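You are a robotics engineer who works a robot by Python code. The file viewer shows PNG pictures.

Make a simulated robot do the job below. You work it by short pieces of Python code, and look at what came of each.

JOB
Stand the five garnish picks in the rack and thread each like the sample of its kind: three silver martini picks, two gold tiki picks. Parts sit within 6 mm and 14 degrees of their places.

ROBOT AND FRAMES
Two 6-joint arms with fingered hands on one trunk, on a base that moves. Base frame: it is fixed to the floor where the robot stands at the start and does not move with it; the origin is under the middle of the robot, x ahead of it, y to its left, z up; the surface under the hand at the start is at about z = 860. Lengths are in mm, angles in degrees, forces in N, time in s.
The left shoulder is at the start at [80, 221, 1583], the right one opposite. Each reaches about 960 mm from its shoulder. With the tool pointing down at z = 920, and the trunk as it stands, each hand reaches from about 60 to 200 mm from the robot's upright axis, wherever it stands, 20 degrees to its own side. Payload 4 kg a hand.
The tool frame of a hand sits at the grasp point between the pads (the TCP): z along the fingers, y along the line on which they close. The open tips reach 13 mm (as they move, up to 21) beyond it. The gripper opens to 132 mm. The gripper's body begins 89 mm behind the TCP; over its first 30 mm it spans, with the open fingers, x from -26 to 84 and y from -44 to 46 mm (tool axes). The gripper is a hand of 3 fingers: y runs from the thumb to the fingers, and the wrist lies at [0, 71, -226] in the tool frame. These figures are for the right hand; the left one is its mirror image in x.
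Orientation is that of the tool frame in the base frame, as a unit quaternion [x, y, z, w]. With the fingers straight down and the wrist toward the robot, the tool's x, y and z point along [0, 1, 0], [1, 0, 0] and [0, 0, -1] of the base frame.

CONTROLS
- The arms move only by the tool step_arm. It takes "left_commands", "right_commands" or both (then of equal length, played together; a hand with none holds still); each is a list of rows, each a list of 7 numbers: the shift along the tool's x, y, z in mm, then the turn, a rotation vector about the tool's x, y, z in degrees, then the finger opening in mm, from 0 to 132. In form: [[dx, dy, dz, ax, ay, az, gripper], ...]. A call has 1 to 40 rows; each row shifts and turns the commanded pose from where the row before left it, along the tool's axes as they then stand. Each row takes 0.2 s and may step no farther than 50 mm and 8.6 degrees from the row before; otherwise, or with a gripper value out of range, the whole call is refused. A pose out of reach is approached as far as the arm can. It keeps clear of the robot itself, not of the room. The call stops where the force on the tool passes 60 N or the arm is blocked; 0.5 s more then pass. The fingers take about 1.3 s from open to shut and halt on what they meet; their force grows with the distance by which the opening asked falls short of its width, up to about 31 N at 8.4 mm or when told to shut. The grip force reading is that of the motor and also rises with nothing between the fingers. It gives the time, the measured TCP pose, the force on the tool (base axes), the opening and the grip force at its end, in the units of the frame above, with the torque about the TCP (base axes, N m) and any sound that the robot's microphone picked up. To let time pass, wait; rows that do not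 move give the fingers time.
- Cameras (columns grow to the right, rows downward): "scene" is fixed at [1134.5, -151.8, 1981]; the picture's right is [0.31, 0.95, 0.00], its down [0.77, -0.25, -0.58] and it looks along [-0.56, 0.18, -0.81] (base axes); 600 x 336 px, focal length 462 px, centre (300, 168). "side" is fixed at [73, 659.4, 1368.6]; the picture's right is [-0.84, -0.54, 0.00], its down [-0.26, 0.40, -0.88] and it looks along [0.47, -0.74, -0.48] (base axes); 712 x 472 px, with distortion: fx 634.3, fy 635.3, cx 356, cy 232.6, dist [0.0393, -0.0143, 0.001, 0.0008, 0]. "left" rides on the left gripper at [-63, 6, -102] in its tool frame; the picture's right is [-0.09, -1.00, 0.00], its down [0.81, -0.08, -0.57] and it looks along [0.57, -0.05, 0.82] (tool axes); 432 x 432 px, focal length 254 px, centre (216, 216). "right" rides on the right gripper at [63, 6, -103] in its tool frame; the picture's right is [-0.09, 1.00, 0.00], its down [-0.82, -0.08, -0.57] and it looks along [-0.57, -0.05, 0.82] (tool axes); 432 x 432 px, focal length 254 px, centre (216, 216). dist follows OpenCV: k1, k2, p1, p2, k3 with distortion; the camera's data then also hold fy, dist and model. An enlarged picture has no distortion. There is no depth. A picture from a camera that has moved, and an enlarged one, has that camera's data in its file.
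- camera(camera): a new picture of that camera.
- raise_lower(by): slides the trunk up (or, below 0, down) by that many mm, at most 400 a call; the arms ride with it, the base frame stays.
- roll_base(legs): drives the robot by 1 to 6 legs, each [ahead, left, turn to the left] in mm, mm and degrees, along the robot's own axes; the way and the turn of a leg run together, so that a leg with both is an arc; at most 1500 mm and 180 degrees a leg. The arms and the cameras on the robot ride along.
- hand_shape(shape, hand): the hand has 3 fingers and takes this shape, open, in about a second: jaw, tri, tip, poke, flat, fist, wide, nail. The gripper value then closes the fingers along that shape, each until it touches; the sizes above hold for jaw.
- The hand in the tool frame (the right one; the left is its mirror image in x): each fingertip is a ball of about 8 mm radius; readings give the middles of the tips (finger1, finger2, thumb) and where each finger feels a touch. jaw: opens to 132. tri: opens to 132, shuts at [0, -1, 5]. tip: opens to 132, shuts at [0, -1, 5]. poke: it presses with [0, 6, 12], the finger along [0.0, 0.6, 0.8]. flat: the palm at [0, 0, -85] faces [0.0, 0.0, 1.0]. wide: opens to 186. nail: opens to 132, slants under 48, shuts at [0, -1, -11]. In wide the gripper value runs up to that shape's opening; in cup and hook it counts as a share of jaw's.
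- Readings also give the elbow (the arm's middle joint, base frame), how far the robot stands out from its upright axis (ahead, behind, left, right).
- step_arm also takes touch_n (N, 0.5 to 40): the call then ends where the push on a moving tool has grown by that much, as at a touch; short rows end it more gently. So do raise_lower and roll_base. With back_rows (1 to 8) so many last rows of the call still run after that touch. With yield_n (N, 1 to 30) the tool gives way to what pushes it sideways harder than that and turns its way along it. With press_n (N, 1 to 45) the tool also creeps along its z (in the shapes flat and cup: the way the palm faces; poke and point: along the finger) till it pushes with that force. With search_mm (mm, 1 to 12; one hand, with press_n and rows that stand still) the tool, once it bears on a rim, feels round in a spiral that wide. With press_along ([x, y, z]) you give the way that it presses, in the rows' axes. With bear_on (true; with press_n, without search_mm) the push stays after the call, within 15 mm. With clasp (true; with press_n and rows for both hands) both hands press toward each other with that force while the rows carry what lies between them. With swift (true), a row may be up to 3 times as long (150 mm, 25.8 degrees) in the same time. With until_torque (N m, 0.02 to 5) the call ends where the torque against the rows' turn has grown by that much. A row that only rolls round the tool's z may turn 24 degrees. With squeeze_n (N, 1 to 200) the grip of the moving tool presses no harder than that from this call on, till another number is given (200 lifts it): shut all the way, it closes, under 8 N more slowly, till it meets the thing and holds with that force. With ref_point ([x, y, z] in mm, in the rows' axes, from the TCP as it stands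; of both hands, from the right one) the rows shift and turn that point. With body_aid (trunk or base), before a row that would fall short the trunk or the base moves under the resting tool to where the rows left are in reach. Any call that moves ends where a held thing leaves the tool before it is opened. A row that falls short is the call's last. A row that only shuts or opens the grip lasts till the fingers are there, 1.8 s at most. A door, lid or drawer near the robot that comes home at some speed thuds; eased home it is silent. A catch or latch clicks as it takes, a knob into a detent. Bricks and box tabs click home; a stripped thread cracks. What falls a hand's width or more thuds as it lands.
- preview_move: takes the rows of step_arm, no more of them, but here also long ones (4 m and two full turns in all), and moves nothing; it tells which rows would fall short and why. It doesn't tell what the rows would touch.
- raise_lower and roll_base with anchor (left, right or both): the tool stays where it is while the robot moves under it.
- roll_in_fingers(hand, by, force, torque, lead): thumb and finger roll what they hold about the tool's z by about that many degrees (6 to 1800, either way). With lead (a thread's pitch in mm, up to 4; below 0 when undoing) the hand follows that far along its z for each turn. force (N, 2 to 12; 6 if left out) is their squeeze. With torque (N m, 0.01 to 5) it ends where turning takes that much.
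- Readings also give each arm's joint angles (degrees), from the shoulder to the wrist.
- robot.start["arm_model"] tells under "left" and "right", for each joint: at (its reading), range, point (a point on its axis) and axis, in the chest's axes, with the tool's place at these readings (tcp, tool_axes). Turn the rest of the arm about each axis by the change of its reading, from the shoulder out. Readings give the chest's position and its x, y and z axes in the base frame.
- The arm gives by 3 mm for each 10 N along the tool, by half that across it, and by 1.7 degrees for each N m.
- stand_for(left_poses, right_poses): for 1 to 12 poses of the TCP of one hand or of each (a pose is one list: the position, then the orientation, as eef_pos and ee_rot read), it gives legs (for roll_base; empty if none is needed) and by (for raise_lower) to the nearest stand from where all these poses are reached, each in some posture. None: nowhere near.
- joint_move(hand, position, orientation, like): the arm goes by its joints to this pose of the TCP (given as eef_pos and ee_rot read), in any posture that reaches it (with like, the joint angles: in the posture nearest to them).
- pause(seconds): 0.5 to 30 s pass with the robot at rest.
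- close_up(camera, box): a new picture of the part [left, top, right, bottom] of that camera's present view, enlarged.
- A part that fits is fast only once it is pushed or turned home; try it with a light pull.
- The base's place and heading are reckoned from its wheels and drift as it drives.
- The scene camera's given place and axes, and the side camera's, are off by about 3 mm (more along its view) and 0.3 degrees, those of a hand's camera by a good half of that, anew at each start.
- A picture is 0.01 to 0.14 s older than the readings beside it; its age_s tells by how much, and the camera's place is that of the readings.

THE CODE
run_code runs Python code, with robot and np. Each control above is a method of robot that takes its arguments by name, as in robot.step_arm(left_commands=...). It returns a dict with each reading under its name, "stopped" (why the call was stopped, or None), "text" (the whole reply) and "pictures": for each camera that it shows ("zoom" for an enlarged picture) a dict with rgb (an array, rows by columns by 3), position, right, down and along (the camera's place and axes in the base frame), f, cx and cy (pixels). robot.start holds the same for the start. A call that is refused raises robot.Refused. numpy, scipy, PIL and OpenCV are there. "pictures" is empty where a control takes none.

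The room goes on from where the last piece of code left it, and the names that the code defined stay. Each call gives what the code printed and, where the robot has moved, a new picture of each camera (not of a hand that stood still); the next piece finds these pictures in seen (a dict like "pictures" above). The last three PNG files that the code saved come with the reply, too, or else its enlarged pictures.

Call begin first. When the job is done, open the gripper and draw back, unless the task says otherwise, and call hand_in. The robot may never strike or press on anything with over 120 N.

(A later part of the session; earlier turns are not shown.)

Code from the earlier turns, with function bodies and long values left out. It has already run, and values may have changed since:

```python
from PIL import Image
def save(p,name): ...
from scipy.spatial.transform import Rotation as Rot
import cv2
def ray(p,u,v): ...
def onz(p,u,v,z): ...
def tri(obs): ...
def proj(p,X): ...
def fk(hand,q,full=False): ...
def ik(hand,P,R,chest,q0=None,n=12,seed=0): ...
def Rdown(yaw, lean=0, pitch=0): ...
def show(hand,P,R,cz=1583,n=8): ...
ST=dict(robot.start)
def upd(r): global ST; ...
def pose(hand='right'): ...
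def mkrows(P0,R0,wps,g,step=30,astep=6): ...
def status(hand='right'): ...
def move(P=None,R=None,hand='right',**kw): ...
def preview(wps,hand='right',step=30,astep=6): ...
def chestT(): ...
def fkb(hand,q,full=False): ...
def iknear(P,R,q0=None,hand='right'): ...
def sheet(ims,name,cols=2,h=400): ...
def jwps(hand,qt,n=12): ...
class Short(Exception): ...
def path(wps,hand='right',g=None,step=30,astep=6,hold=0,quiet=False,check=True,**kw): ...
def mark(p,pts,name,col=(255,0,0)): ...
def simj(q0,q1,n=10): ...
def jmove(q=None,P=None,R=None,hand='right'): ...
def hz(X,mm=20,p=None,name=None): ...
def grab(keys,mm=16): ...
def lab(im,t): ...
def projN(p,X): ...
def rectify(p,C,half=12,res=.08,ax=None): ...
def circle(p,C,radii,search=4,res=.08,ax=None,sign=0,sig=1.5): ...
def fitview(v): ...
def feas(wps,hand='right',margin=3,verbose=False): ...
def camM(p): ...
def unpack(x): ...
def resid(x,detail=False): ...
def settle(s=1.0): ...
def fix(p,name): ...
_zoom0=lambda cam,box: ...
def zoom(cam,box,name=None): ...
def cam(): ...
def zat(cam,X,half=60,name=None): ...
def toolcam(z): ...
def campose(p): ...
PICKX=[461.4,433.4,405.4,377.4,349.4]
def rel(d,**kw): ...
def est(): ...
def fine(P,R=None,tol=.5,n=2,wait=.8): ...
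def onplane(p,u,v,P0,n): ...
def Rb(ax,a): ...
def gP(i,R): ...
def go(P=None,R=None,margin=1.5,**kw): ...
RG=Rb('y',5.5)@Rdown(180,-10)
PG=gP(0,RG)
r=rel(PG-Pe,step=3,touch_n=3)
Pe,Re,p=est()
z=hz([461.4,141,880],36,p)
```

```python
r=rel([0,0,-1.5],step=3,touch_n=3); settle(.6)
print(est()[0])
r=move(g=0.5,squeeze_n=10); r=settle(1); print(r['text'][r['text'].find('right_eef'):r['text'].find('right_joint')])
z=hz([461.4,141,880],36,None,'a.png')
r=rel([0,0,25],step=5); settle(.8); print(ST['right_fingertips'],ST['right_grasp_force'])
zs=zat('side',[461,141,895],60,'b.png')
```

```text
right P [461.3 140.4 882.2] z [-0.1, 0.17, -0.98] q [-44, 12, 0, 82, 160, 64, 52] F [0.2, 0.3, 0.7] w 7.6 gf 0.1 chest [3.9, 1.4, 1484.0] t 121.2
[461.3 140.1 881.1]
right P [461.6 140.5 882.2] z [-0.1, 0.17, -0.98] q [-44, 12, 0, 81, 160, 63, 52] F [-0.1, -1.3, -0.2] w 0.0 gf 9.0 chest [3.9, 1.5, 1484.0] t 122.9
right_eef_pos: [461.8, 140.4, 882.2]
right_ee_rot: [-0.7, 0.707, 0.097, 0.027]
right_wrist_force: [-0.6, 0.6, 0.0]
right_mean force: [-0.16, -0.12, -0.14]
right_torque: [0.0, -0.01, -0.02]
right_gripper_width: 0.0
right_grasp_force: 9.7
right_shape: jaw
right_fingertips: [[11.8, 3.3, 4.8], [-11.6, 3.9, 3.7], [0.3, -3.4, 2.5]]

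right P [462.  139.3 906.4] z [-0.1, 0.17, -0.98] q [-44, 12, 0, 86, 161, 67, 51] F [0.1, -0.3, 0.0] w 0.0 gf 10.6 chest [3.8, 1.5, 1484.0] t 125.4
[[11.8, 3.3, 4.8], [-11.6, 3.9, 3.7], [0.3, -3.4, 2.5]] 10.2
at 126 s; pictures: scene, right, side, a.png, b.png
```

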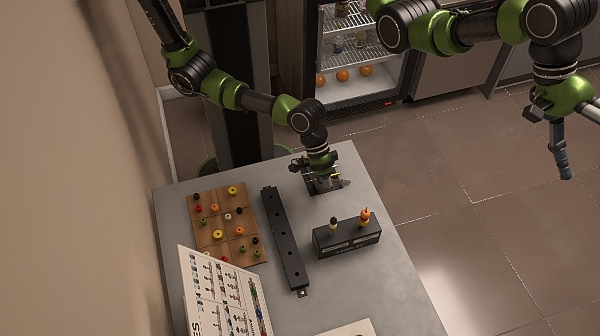

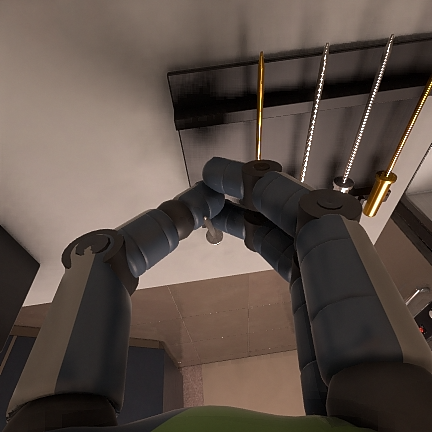

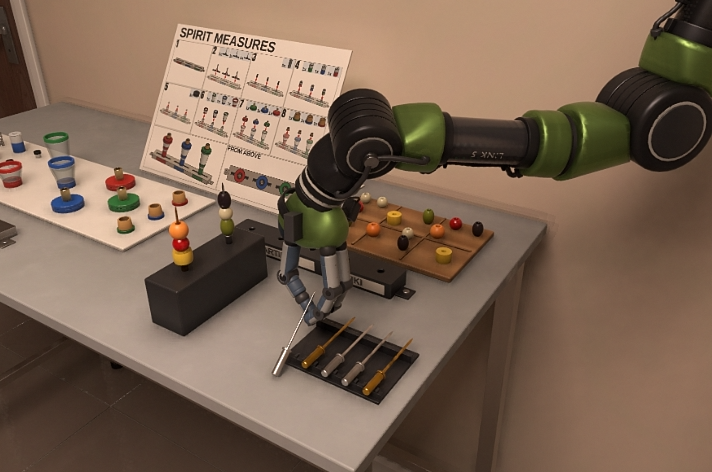

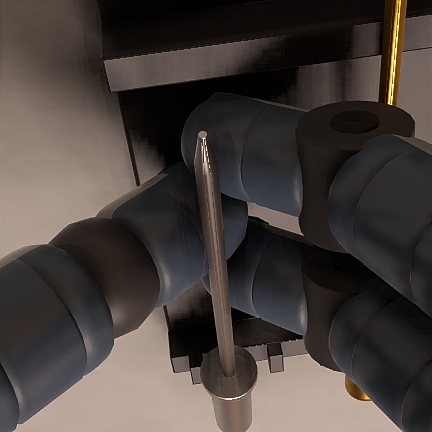

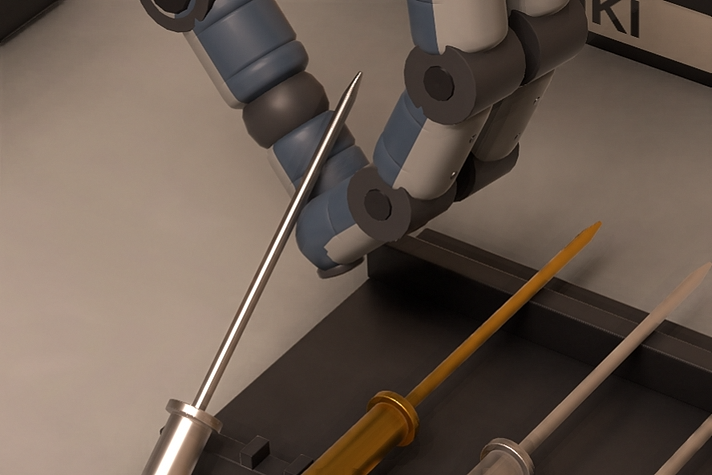

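```python
zs=zat('side',[461,190,885],60,'a.png'); zc=zat('scene',[461,190,885],50,'b.png'); z=zoom('right',[170,170,270,270],'c.png')
Pe,Re,p=est()
```

```text
at 126 s; pictures: a.png, b.png, c.png
```

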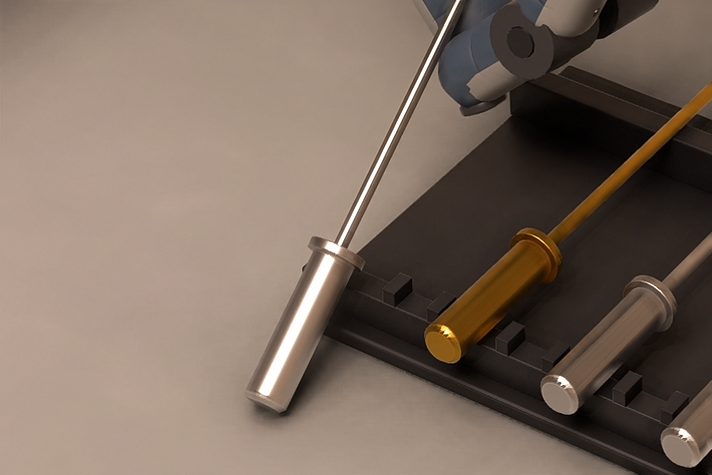

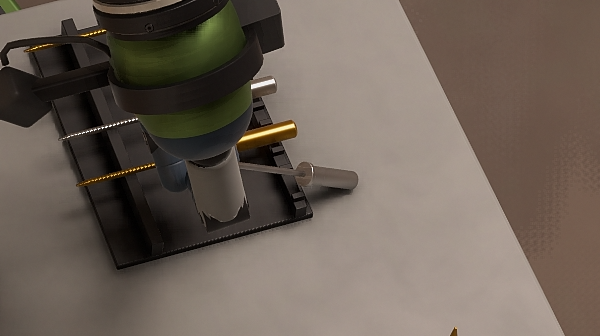

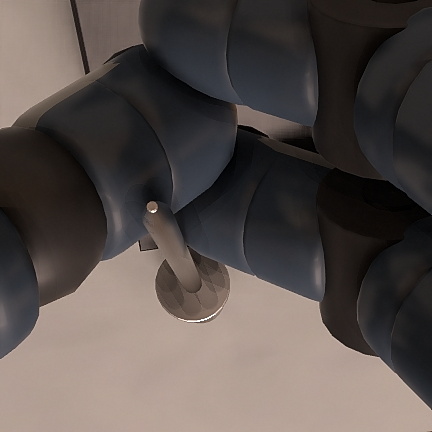

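```python
print('butt',tri([(zs,265,400),(zc,353,180)]),'collar',tri([(zs,337,252),(zc,304,175),(z,193,286)]))
zs2_=zat('side',[461,141,895],60)
print('tip',tri([(zs2_,359,72),(z,152,207)]))
print('table z',tri([(zs,313,335),(zc,313,216)]))
print('peg',tri([(zs,397,283),(zc,296,182)]), Pe, [Pe+Re@np.array(t) for t in ST['right_fingertips']])
Image.fromarray(np.zeros((8,8,3),'uint8')).save('a.png')
```

```text
butt (array([462.8, 219.7, 864.3]), [0.213144515318231, 0.21314451531832207]) collar (array([464.1, 192.4, 882.2]), [0.33727300261000237, 0.165542923105039, 0.3772894563016876])
tip (array([466.9, 128. , 927.5]), [0.6872243901257247, 0.6872243901255444])
table z (array([472.1, 194.7, 858.3]), [1.3802627880083043, 1.3802627880083504])
peg (array([457.8, 187.9, 872.5]), [3.7933935215785652, 3.7933935215787167]) [461.9 139.6 905.7] [array([458. , 128.8, 899.3]), array([457.9, 151.6, 904.5]), array([465.1, 139.7, 902.9])]
at 126 s; pictures: a.png
```

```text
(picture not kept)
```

```python
r=rel([-0.5,0,-10],step=1); settle(.8)
a=zat('side',[461,175,885],60)
r=rel([0,0,-9],step=1); settle(.8)
b=zat('side',[461,175,885],60)
save(a,'a.png'); save(b,'b.png'); z=zoom('right',[160,150,280,270],'c.png')
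```

```text
right P [460.5 139.7 895. ] z [-0.1, 0.17, -0.98] q [-44, 12, 0, 84, 161, 66, 52] F [-0.6, 0.6, -0.5] w 0.0 gf 10.1 chest [3.9, 1.4, 1484.0] t 128.7
right P [461.  138.5 888.4] z [-0.1, 0.17, -0.98] q [-44, 12, 0, 83, 161, 64, 52] F [0.9, 0.2, 0.4] w 0.0 gf 9.6 chest [3.9, 1.4, 1484.0] t 131.7
at 132 s; pictures: scene, right, side, a.png, b.png, c.png
```

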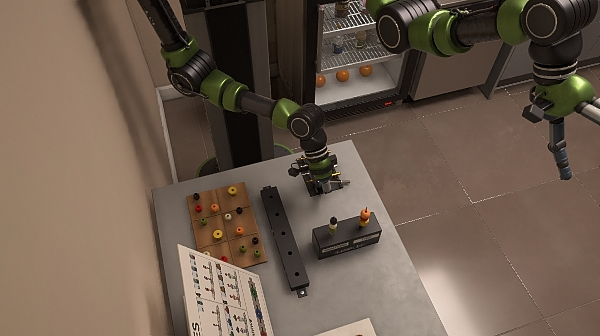

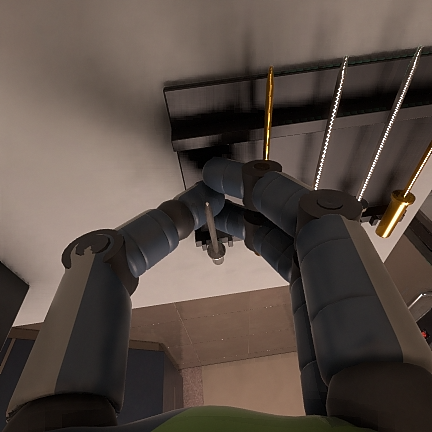

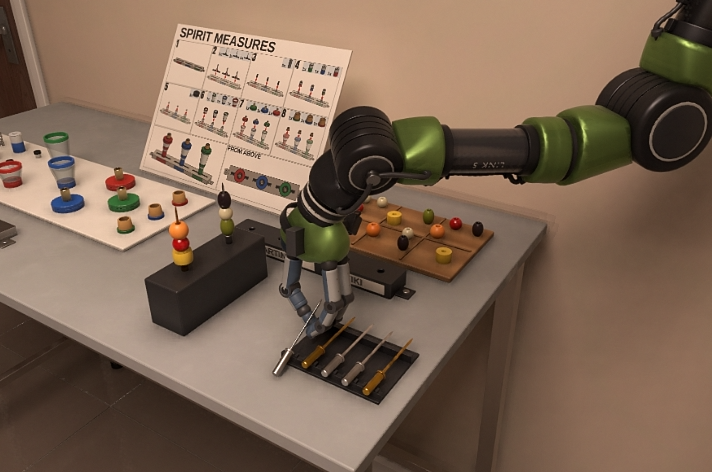

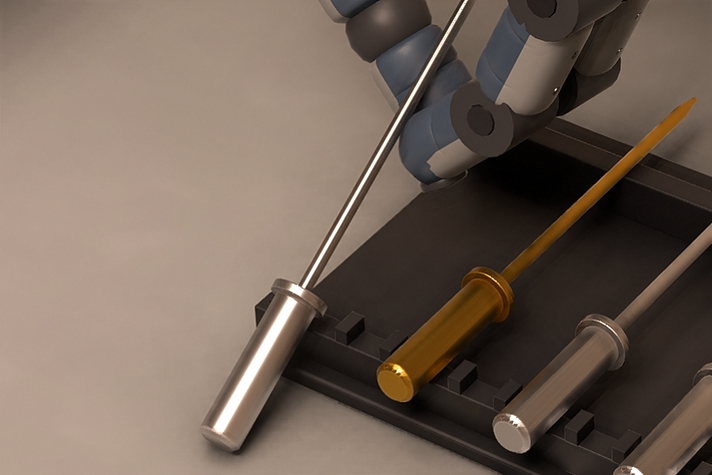

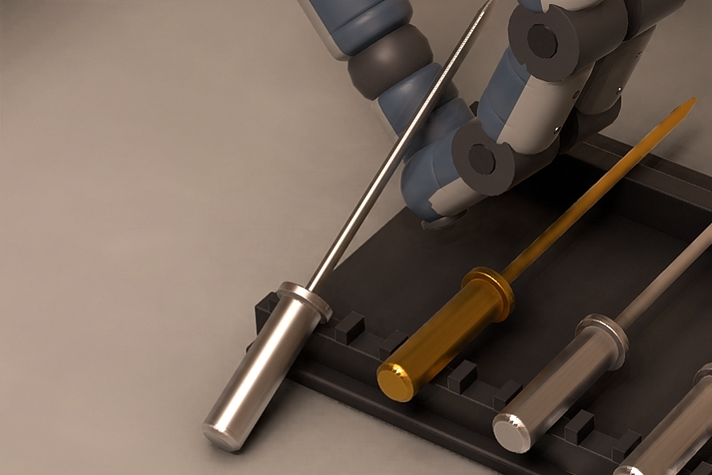

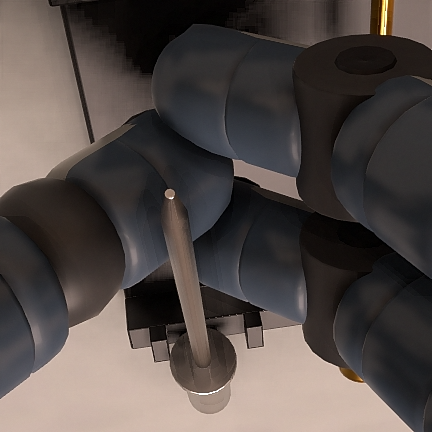

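```python
r=move(g=14); settle(1)
b=zat('side',[461,168,895],65,'a.png'); z=zoom('right',[160,150,280,270],'c.png'); zc=zat('scene',[461,190,885],50,'b.png')
print(ST['right_fingertips'])
```

```text
right P [460.7 138.4 888.1] z [-0.1, 0.17, -0.98] q [-44, 12, 0, 83, 161, 64, 52] F [-0.5, 0.1, 0.3] w 15.2 gf 0.0 chest [3.9, 1.4, 1484.0] t 133.4
[[12.1, 14.1, 5.5], [-12.2, 14.7, 5.9], [-0.3, -16.5, 4.0]]
at 134 s; pictures: scene, right, side, a.png, c.png, b.png
```

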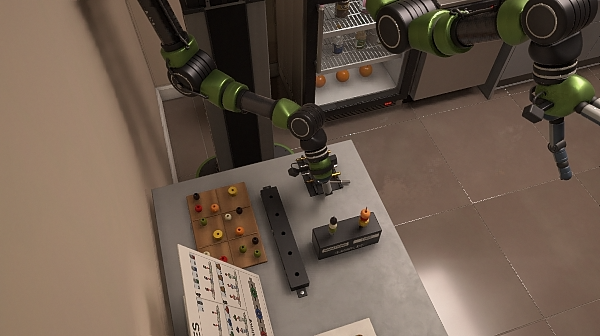

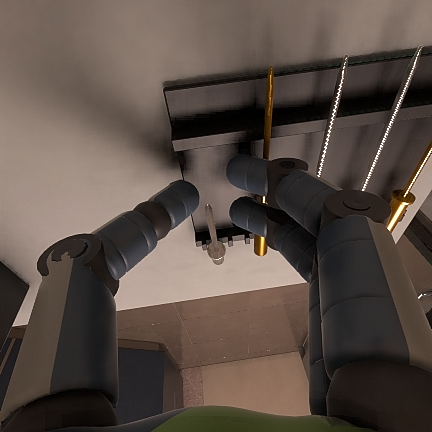

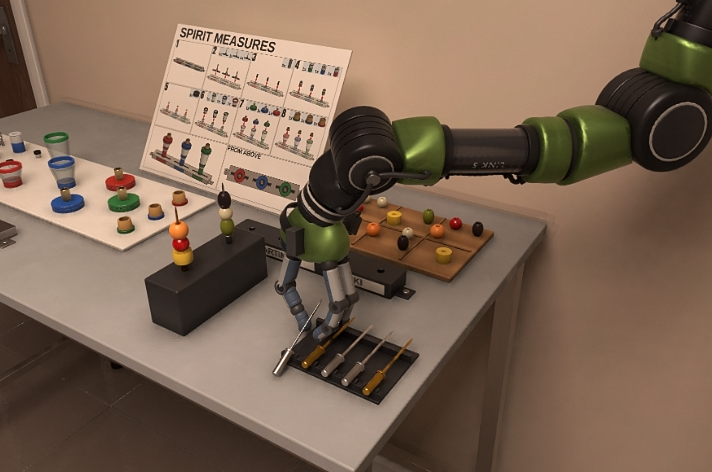

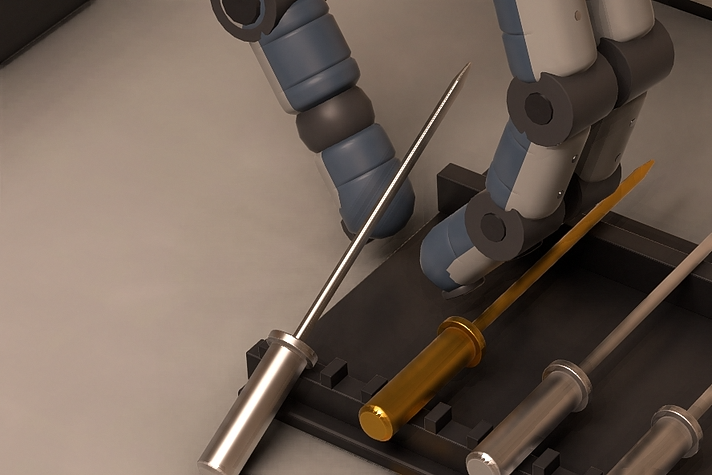

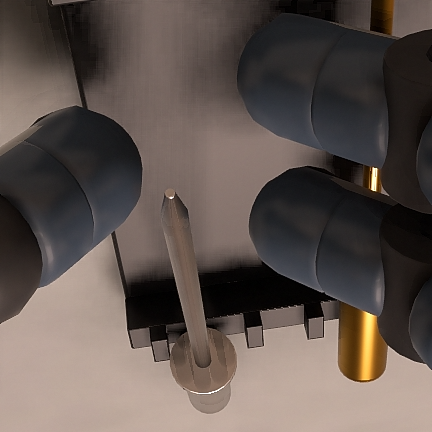

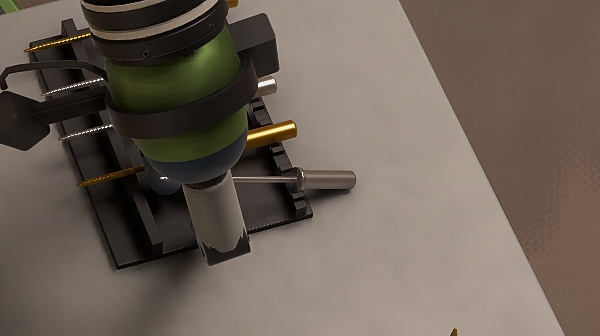

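```python
tipX,e=tri([(b,469,62),(z,171,194)]); colX,e2=tri([(b,295,346),(z,203,361),(zc,300,180)]); print(tipX,e,colX,e2,np.linalg.norm(tipX-colX))
r=rel([0,0,60],step=10)
ims=[]
for sq,g in ((5,4),(5,3),(5,2),(5,1),(5,.5),(5,0),(2,0),(10,2)):
    move(g=9,quiet=True); move(g=g,squeeze_n=sq,quiet=True); settle(1)
    print(sq,g,ST['right_gripper_width'],ST['right_grasp_force'],ST['right_fingertips'])
    ims.append(lab(zoom('right',[170,140,270,240])['rgb'],'%g N, %g'%(sq,g)))
move(g=12,quiet=True)
sheet(ims,'a.png',cols=4,h=300)
```

```text
[463.8 117.8 911.7] [0.6267112602890729, 0.6267112602891479] [462.9 189.8 878.1] [0.989426356937161, 0.6456997405797907, 1.3050417365341078] 79.53586022113764
right P [460.2 139.7 947.8] z [-0.1, 0.17, -0.98] q [-44, 12, 0, 92, 162, 74, 49] F [0.5, 0.2, 0.6] w 15.5 gf 0.0 chest [3.9, 1.4, 1484.0] t 136.2
5 4 3.9 0.0 [[11.5, 10.3, 5.3], [-12.2, 10.2, 4.9], [-0.3, -10.7, 3.3]]
5 3 3.0 0.1 [[11.7, 10.1, 5.5], [-12.1, 10.4, 5.2], [-0.2, -11.5, 3.9]]
5 2 0.0 5.1 [[11.9, 4.3, 5.1], [-11.9, 4.3, 3.9], [-0.3, -5.5, 3.7]]
5 1 0.0 5.0 [[12.4, 3.7, 5.2], [-12.1, 4.2, 5.7], [0.2, -5.6, 3.4]]
5 0.5 0.1 5.2 [[12.5, 4.4, 4.7], [-11.9, 5.2, 5.3], [-0.1, -3.9, 2.8]]
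5 0 0.0 4.4 [[12.3, 3.9, 4.4], [-11.4, 4.3, 4.6], [-0.3, -4.9, 3.6]]
2 0 0.1 1.9 [[12.2, 5.5, 5.5], [-12.4, 6.2, 4.6], [0.9, -6.3, 3.0]]
10 2 0.0 9.4 [[12.7, 4.5, 3.5], [-12.0, 4.6, 4.1], [-0.1, -3.1, 1.7]]
at 161 s; pictures: scene, right, side, a.png
```

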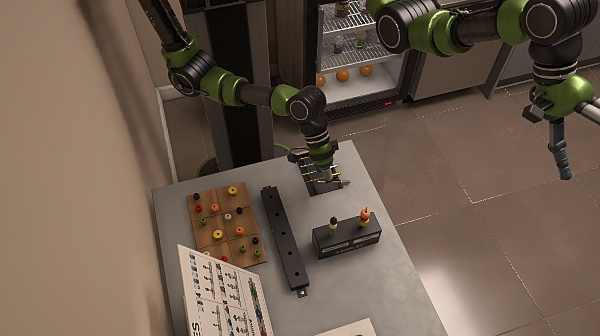

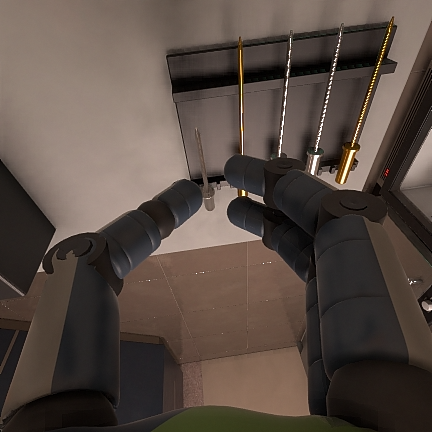

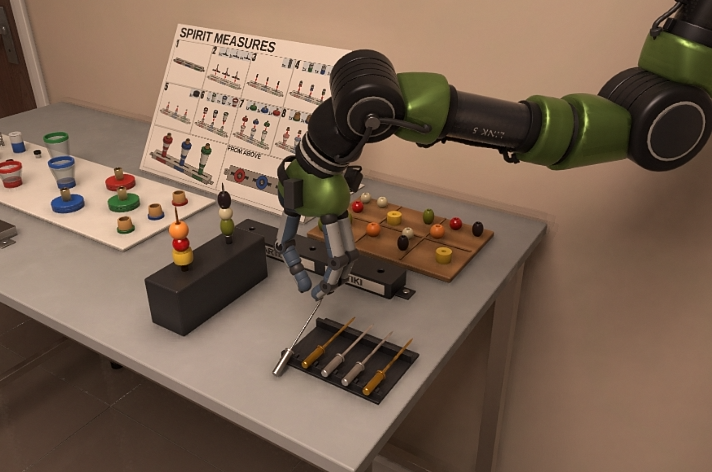

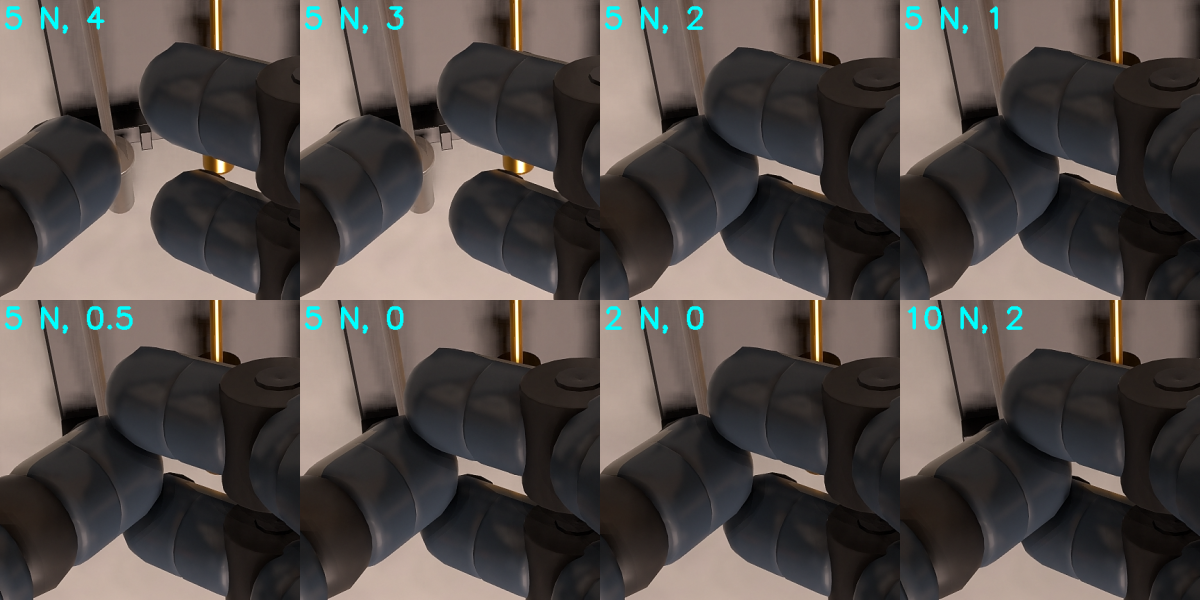

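```python
go([440,130,985],Rdown(175,-15),g=20)
upd(robot.hand_shape(shape='nail',hand='right'))
move(g=9,squeeze_n=5); settle(1)
Pe,Re,p=est(); print(ST['right_fingertips'])
zs=zat('side',Pe+[0,0,22],45)
im,g_,e1,e2=rectify(zs,Pe+Re@np.array([-12,10,-15.]),32,.08,(Re[:,1],Re[:,2]))
def grid(im,y0,z0,res=.08,step=10):
    im=im.copy(); n=im.shape[0]; h=(n-1)/2*res
    for k in range(-100,101,step):
        u=int((k-y0+h)/res); v=int((k-z0+h)/res)
        if 0<=u<n: cv2.line(im,(u,0),(u,n),(0,255,255),1); cv2.putText(im,str(k),(u+2,14),0,.5,(0,255,255),1)
        if 0<=v<n: cv2.line(im,(0,v),(n,v),(0,255,255),1); cv2.putText(im,str(k),(2,v-2),0,.5,(0,255,255),1)
    return im
Image.fromarray(grid(im,10,-15)).save('a.png'); save(zs,'b.png')
z=zoom('right',[165,150,275,260],'c.png')
```

```text
right P [440.4 131.  985.8] z [0.03, 0.26, -0.97] q [-47, 6, 0, 106, 156, 75, 56] F [0.0, 0.6, 0.6] w 19.0 gf 0.0 chest [3.7, 1.3, 1484.0] t 162.3
right P [440.1 131.1 986.1] z [0.03, 0.26, -0.97] q [-47, 6, 0, 106, 156, 75, 56] F [-0.4, -0.5, -0.6] w 8.7 gf 0.0 chest [3.7, 1.3, 1484.0] t 166.4
[[12.6, 13.0, -10.4], [-12.6, 12.5, -9.4], [-0.2, -13.5, -12.1]]
at 167 s; pictures: scene, right, side, a.png, b.png, c.png
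```

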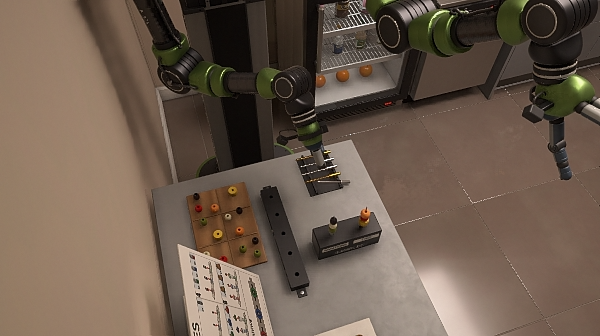

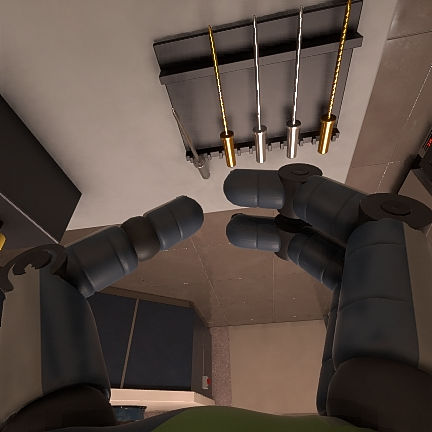

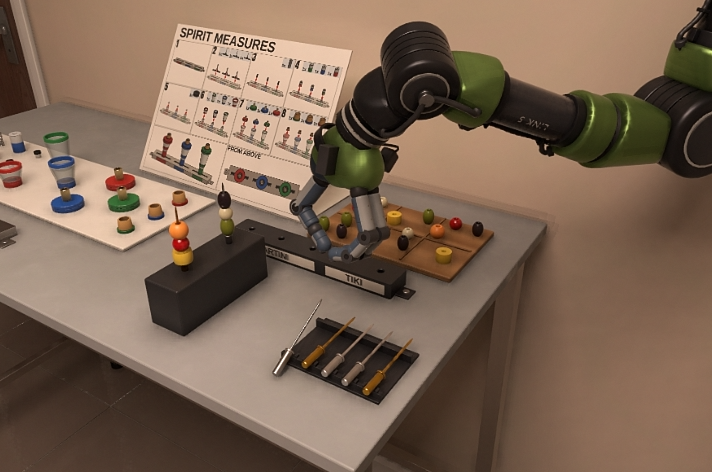

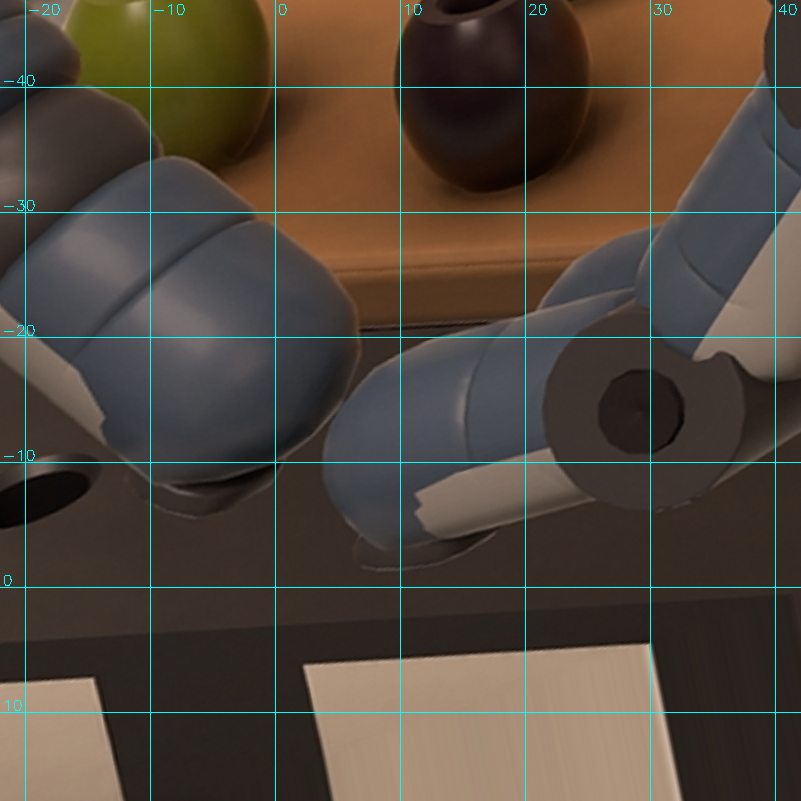

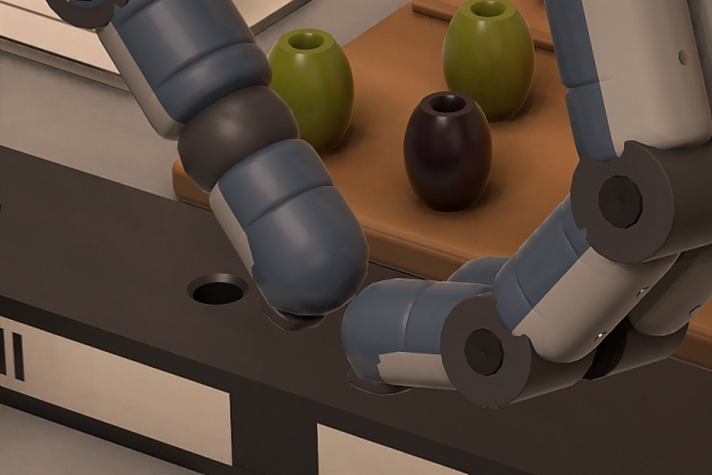

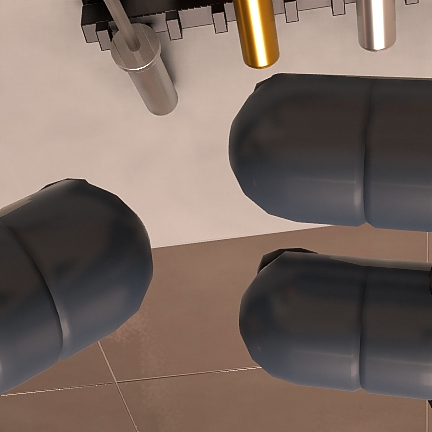

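```python
upd(robot.hand_shape(shape='jaw',hand='right')); move(g=9,quiet=True)
for yaw in (-100,-105,-110,-115,-125,-140):
    print(yaw,[np.round(iknear(P,Rdown(yaw,88),[-30,10,0,60,30,30,70])).astype(int).tolist() for P in ([695,-15,1010],[695,-15,935],[575,-15,935],[455,-15,935])])
qi=iknear([600,-15,1030],Rdown(-110,90),[-30,10,0,60,30,30,70])
simj(ST['right_joint angles'],qi,8)
```

```text
-100 [[-25, 8, 0, 71, -31, 11, 121], [-25, 15, 0, 48, -12, 26, 102], [-34, -4, 0, 71, 10, 21, 82], [-51, -17, 0, 83, 46, 30, 50]]
-105 [[-27, 10, 0, 69, 13, 10, 79], [-27, 17, 0, 46, 5, 26, 87], [-37, -2, 0, 70, 31, 24, 63], [-54, -15, 0, 82, 57, 36, 41]]
-110 [[-30, 11, 0, 67, 44, 14, 49], [-30, 19, 0, 42, 20, 29, 74], [-40, 0, 0, 67, 45, 28, 51], [-57, -12, 0, 80, 65, 42, 35]]
-115 [[-32, 14, 0, 64, 58, 20, 35], [-32, 22, 0, 37, 32, 33, 65], [-42, 2, 0, 65, 55, 34, 43], [-59, -10, 0, 77, 70, 47, 31]]
Traceback (most recent call last):
  File "code42", line 4, in <module>
    print(yaw,[np.round(iknear(P,Rdown(yaw,88),[-30,10,0,60,30,30,70])).astype(int).tolist() for P in ([695,-15,1010],[695,-15,935],[575,-15,935],[455,-15,935])])
               ~~~~~~~~^^^^^^^^^^^^^^^^^^^^^^^^^^^^^^^^^^^^^^^^^^^^^^^^
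TypeError: loop of ufunc does not support argument 0 of type NoneType which has no callable rint method
at 171 s; pictures: scene, side
```

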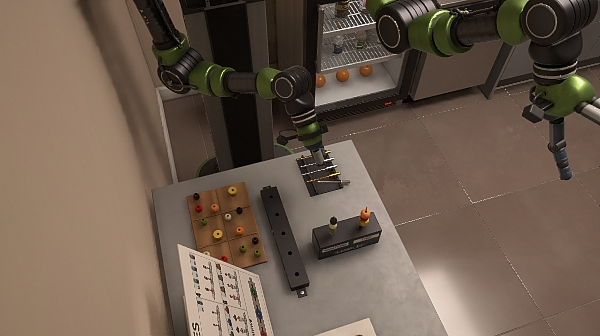

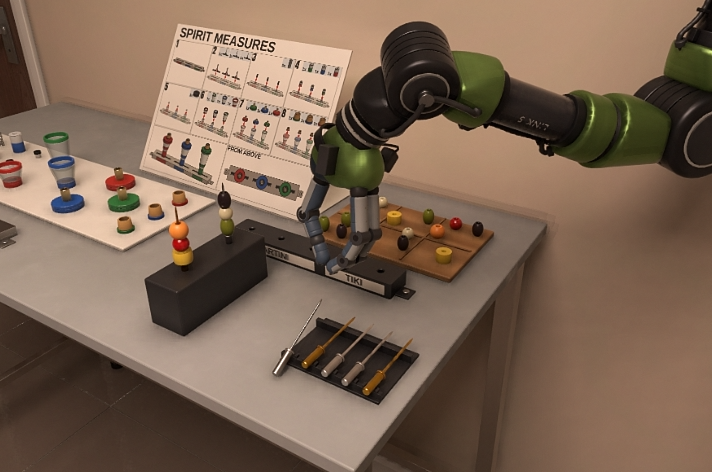

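```python
qi=iknear([570,-15,1030],Rdown(-112,90),[-30,10,0,60,30,30,70])
simj(ST['right_joint angles'],qi,8)
w=jwps('right',qi,20)
preview(w,step=48,astep=8.4)
```

```text
[-47, 6, 0, 106, 156, 75, 56] [434.3 129.6 987.1] minz 975.0 maxx 483.0 y 18.0 147.0
[-46, 4, 0, 103, 146, 69, 51] [469.8  92.3 975. ] minz 962.0 maxx 511.0 y -4.0 131.0
[-45, 3, 0, 101, 136, 63, 46] [500.6  55.6 971.7] minz 960.0 maxx 534.0 y -22.0 115.0
[-45, 2, 0, 99, 126, 56, 41] [526.1  22.6 976.3] minz 965.0 maxx 551.0 y -33.0 99.0
[-44, 0, 0, 97, 116, 50, 36] [546.1  -3.7 986.9] minz 977.0 maxx 562.0 y -37.0 84.0
[-43, -1, 0, 95, 105, 43, 31] [ 560.5  -21.2 1000.8] minz 989.0 maxx 570.0 y -43.0 70.0
[-43, -2, 0, 93, 95, 37, 26] [ 569.3  -28.8 1014.8] minz 996.0 maxx 580.0 y -52.0 57.0
[-42, -4, 0, 90, 85, 31, 21] [ 572.4  -26.3 1025.7] minz 997.0 maxx 584.0 y -52.0 44.0
[-41, -5, 0, 88, 75, 24, 17] [ 570.  -15. 1030.] minz 978.0 maxx 582.0 y -42.0 46.0
every row is in reach
right fingertips at the last pose, as now bent (base frame): [[576.0, -29.0, 1041.0], [576.0, -29.0, 1017.0], [585.0, -4.0, 1028.0]]
at 171 s; pictures: scene, side
```

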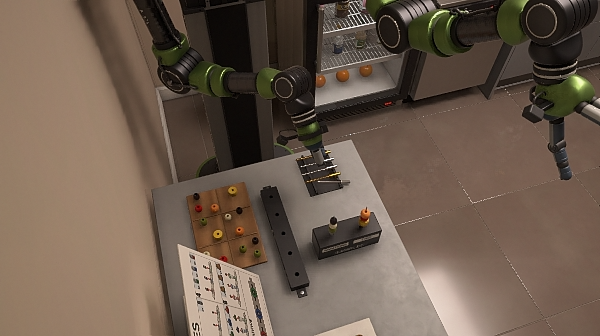

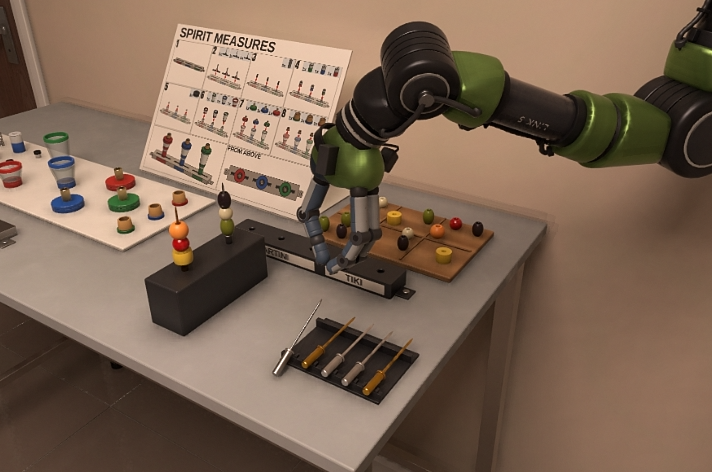

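```python
path(w,step=40,astep=8)
go([640,-15,1000],Rdown(-107,90))
go([692,-15,975],Rdown(-107,90),step=12); settle()
Pe,Re,p=est()
zs=zat('side',[560,-15,950],150,'a.png'); zc=zat('scene',[560,-15,950],110,'b.png')
```

```text
right P [ 575.5  -14.9 1028.9] z [0.92, -0.38, 0.0] q [-41, -5, 0, 88, 74, 24, 17] F [-0.4, -0.6, -0.7] w 8.0 gf 0.0 chest [3.6, 0.3, 1485.2] t 175.6
right P [640.4 -14.4 999.6] z [0.96, -0.29, 0.0] q [-32, 3, 0, 75, 36, 16, 55] F [0.0, -0.3, 0.4] w 8.0 gf 0.0 chest [3.7, 0.4, 1485.2] t 176.9
right P [690.9 -15.5 974.7] z [0.96, -0.29, 0.0] q [-29, 12, 0, 59, 16, 20, 75] F [0.7, 0.5, 0.5] w 8.0 gf 0.0 chest [5.5, 2.5, 1485.0] t 178.4
at 179 s; pictures: scene, right, side, a.png, b.png
```

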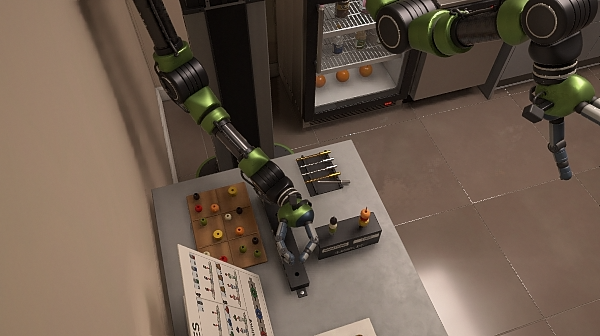

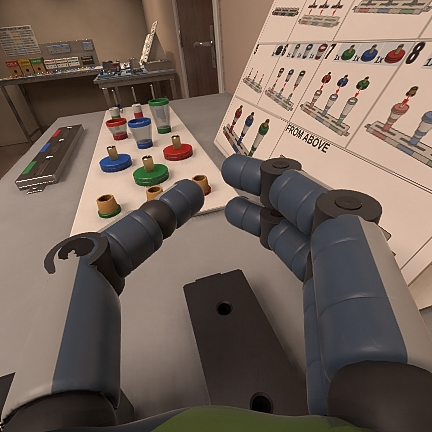

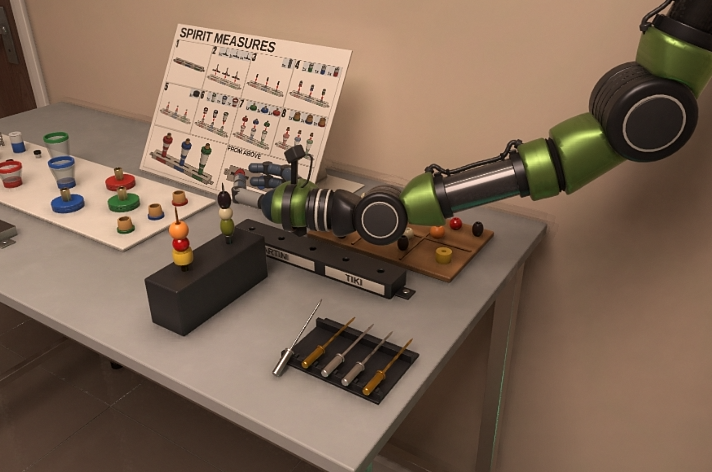

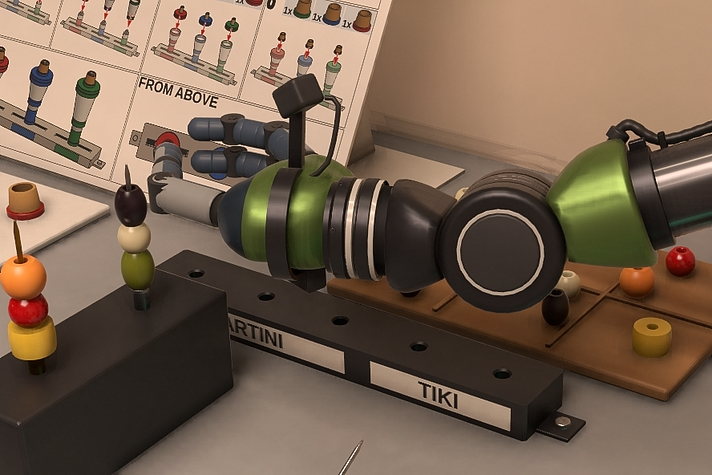

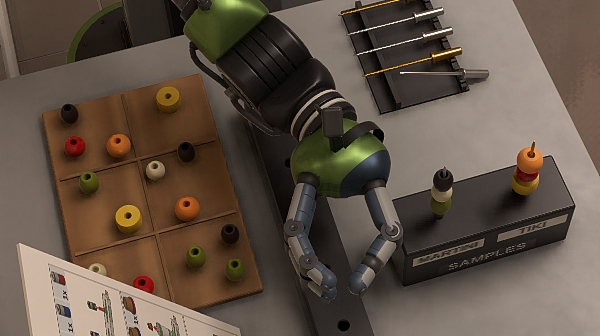

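```python
def jgo(P,R,q0,n=None,step=40,astep=8,zmin=945,**kw):
    qt=iknear(P,R,q0)
    if qt is None: raise Short('no ik')
    n=n or int(np.abs(qt-np.array(ST['right_joint angles'])).max()/6)+2
    w=jwps('right',qt,n); w[-1]=(np.array(P,float),R)
    lo=min(p[2] for p,_ in w)
    if lo<zmin: raise Short('path dips to %.0f'%lo)
    return path(w,step=step,astep=astep,**kw)
QG=[-50,6,0,100,153,78,50]; QI=[-35,3,0,75,50,22,45]
go([640,-15,1020],None)
RG=Rb('y',5.5)@Rdown(180,-2)
def gP(i,R,zt=5.4): return np.array([PICKX[i],140,877.4])-R@np.array([0,0,zt])
PG=gP(2,RG)
jgo(PG+[0,0,100],RG,QG)
go(PG+[0,0,40],RG,step=15); go(PG+[0,0,13],RG,step=8)
Pe,Re,p=fine(PG+[0,0,13],RG); print(Pe,PG)
r=rel(PG-Pe,step=3,touch_n=3); settle()
Pe,Re,p=est(); print(Pe,pose()[0],ST['right_fingertips'])
z=hz([PICKX[2],141,880],36,p)
TIPS=np.array([[12,12.5,5.3],[-12,12.5,5.3],[0,-12.7,3.7]])
mark(z,[[PICKX[2],y,877.4] for y in (120,140,165.8)]+[Pe+Re@t for t in TIPS],'a.png')
zs=zat('side',[PICKX[2],141,882],45); mark(zs,[[PICKX[2],y,877.4] for y in (120,140,165.8)]+[Pe+Re@t for t in TIPS],'b.png')
```

```text
right P [ 641.4  -12.6 1019.9] z [0.96, -0.29, -0.01] q [-32, 2, 0, 80, 46, 13, 44] F [-0.2, 0.5, 0.2] w 8.0 gf 0.0 chest [5.1, 1.3, 1484.4] t 180.6
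right P [406.1 136.7 983. ] z [-0.09, 0.03, -1.0] q [-52, 11, 0, 100, 154, 87, 48] F [0.1, 0.4, 0.5] w 8.0 gf 0.0 chest [4.5, 1.8, 1484.4] t 185.3
right P [406.7 141.2 922.6] z [-0.1, 0.03, -0.99] q [-52, 10, 0, 91, 154, 79, 53] F [-0.1, 0.4, 0.0] w 8.0 gf 0.0 chest [4.7, 1.8, 1484.4] t 186.8
right P [405.8 138.2 896.8] z [-0.09, 0.04, -1.0] q [-52, 10, 0, 88, 153, 75, 55] F [-0.3, -0.2, 0.1] w 8.0 gf 0.0 chest [4.6, 1.7, 1484.4] t 187.9
[405.7 140.1 895.4] [405.9 139.8 882.8]
right P [404.9 141.6 883.5] z [-0.1, 0.03, -0.99] q [-52, 10, 0, 85, 153, 73, 56] F [-1.2, -0.6, 0.1] w 8.0 gf 0.0 chest [3.9, 1.6, 1485.7] t 192.8
[404.7 141.1 883.5] [404.7 141.7 883.5] [[12.2, 11.7, 5.8], [-11.9, 13.1, 4.8], [0.4, -13.7, 4.0]]
at 194 s; pictures: scene, right, side, a.png, b.png
```

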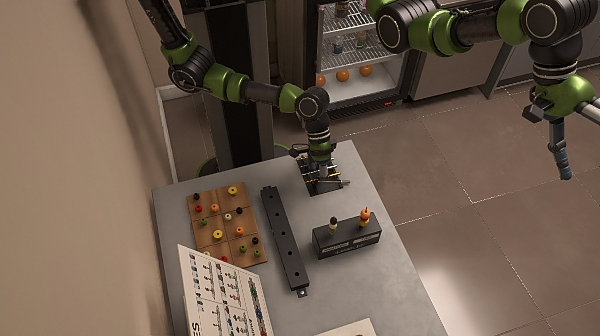

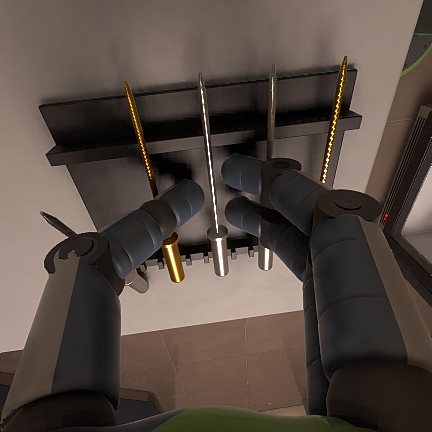

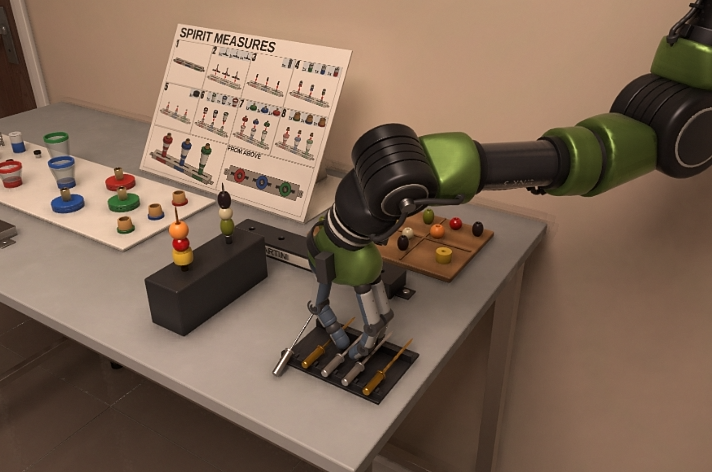

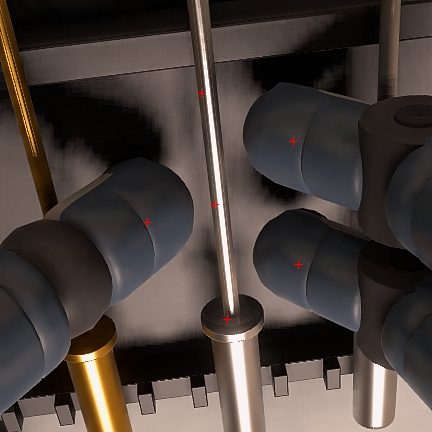

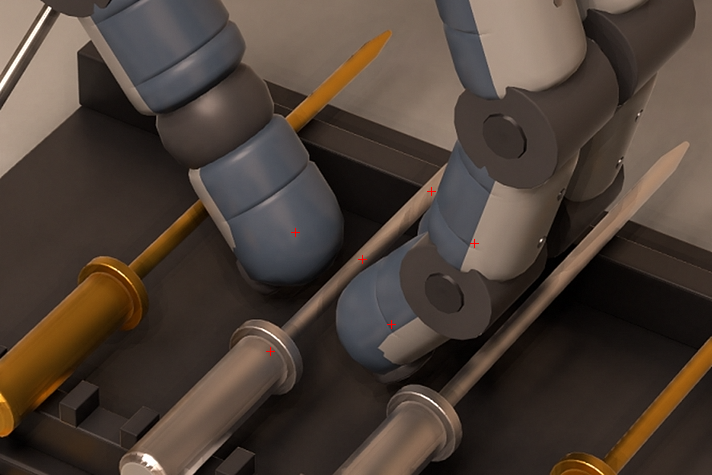

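```python
r=rel([0.5,-0.7,-0.8]); settle(.8); print(est()[0])
r=move(g=0,squeeze_n=4); r=settle(1); print(r['text'][r['text'].find('right_eef'):r['text'].find('right_joint')])
z=hz([PICKX[2],141,880],36,None,'a.png'); zs=zat('side',[PICKX[2],141,882],55,'b.png')
```

```text
right P [406.4 140.3 882.4] z [-0.1, 0.03, -0.99] q [-52, 10, 0, 85, 153, 73, 56] F [1.0, 0.3, 0.0] w 8.0 gf 0.0 chest [3.9, 1.6, 1485.7] t 194.3
[406.7 139.5 883.1]
right P [406.5 140.2 882.4] z [-0.1, 0.03, -0.99] q [-52, 10, 0, 85, 153, 73, 56] F [0.0, 0.3, 0.0] w 0.1 gf 4.1 chest [3.9, 1.6, 1485.7] t 196.2
right_eef_pos: [406.5, 140.2, 882.5]
right_ee_rot: [0.706, -0.706, -0.044, 0.025]
right_wrist_force: [0.0, -0.1, 0.7]
right_mean force: [-0.13, -0.19, 0.28]
right_torque: [0.0, 0.0, 0.03]
right_gripper_width: 0.1
right_grasp_force: 4.2
right_shape: jaw
right_fingertips: [[12.0, 6.5, 6.3], [-12.1, 7.3, 5.8], [0.0, -8.8, 3.6]]
right_touch: [[10.9, 0.4, 6.5], [-12.2, 1.4, 6.1], [0.4, -2.3, 5.2]]
at 197 s; pictures: scene, right, side, a.png, b.png
```

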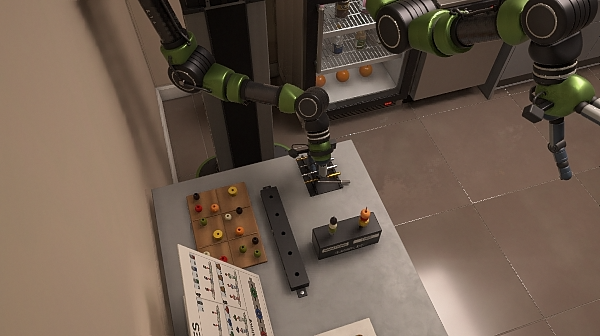

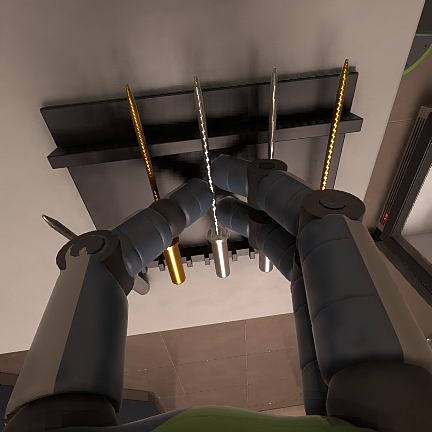

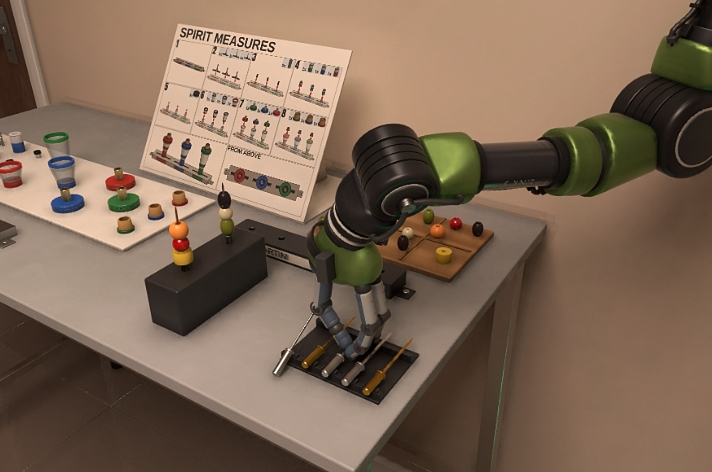

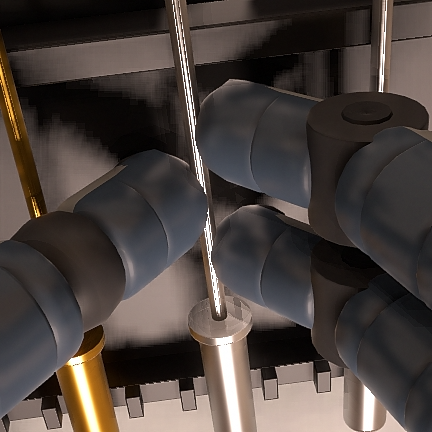

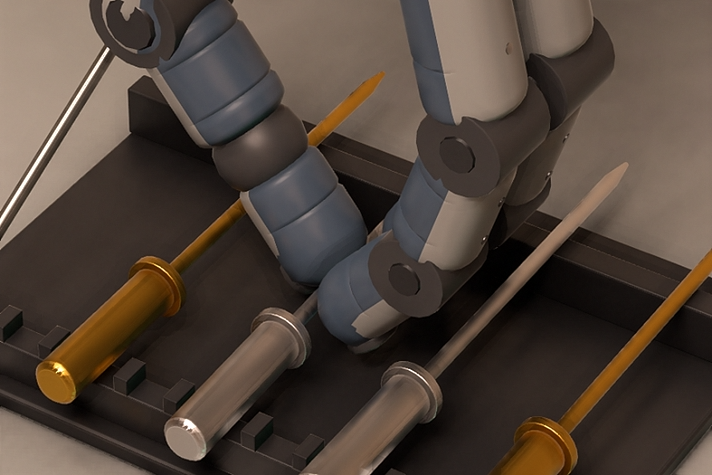

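```python
def grip(): print('tips',ST['right_fingertips'],'touch',LAST.get('right_touch'),'gf',ST['right_grasp_force'],'w',ST['right_gripper_width'])
_upd=upd
def upd(r):
    global LAST; LAST=r; return _upd(r)
r=rel([0,0,8],step=2); settle(.8); grip()
z=zoom('right',[140,50,300,300],'a.png'); zs=zat('side',[PICKX[2],141,886],60,'b.png')
```

```text
right P [404.7 139.4 889.4] z [-0.1, 0.03, -0.99] q [-52, 10, 0, 86, 153, 74, 55] F [-0.5, -0.1, 0.2] w 0.1 gf 4.1 chest [3.9, 1.6, 1485.7] t 198.4
tips [[12.0, 6.5, 6.3], [-12.0, 4.8, 5.4], [0.0, -8.8, 3.6]] touch [[12.2, -0.4, 7.4], [-11.8, 0.0, 8.7], [0.5, -1.8, 7.3]] gf 4.3 w 0.1
at 199 s; pictures: scene, right, side, a.png, b.png
```

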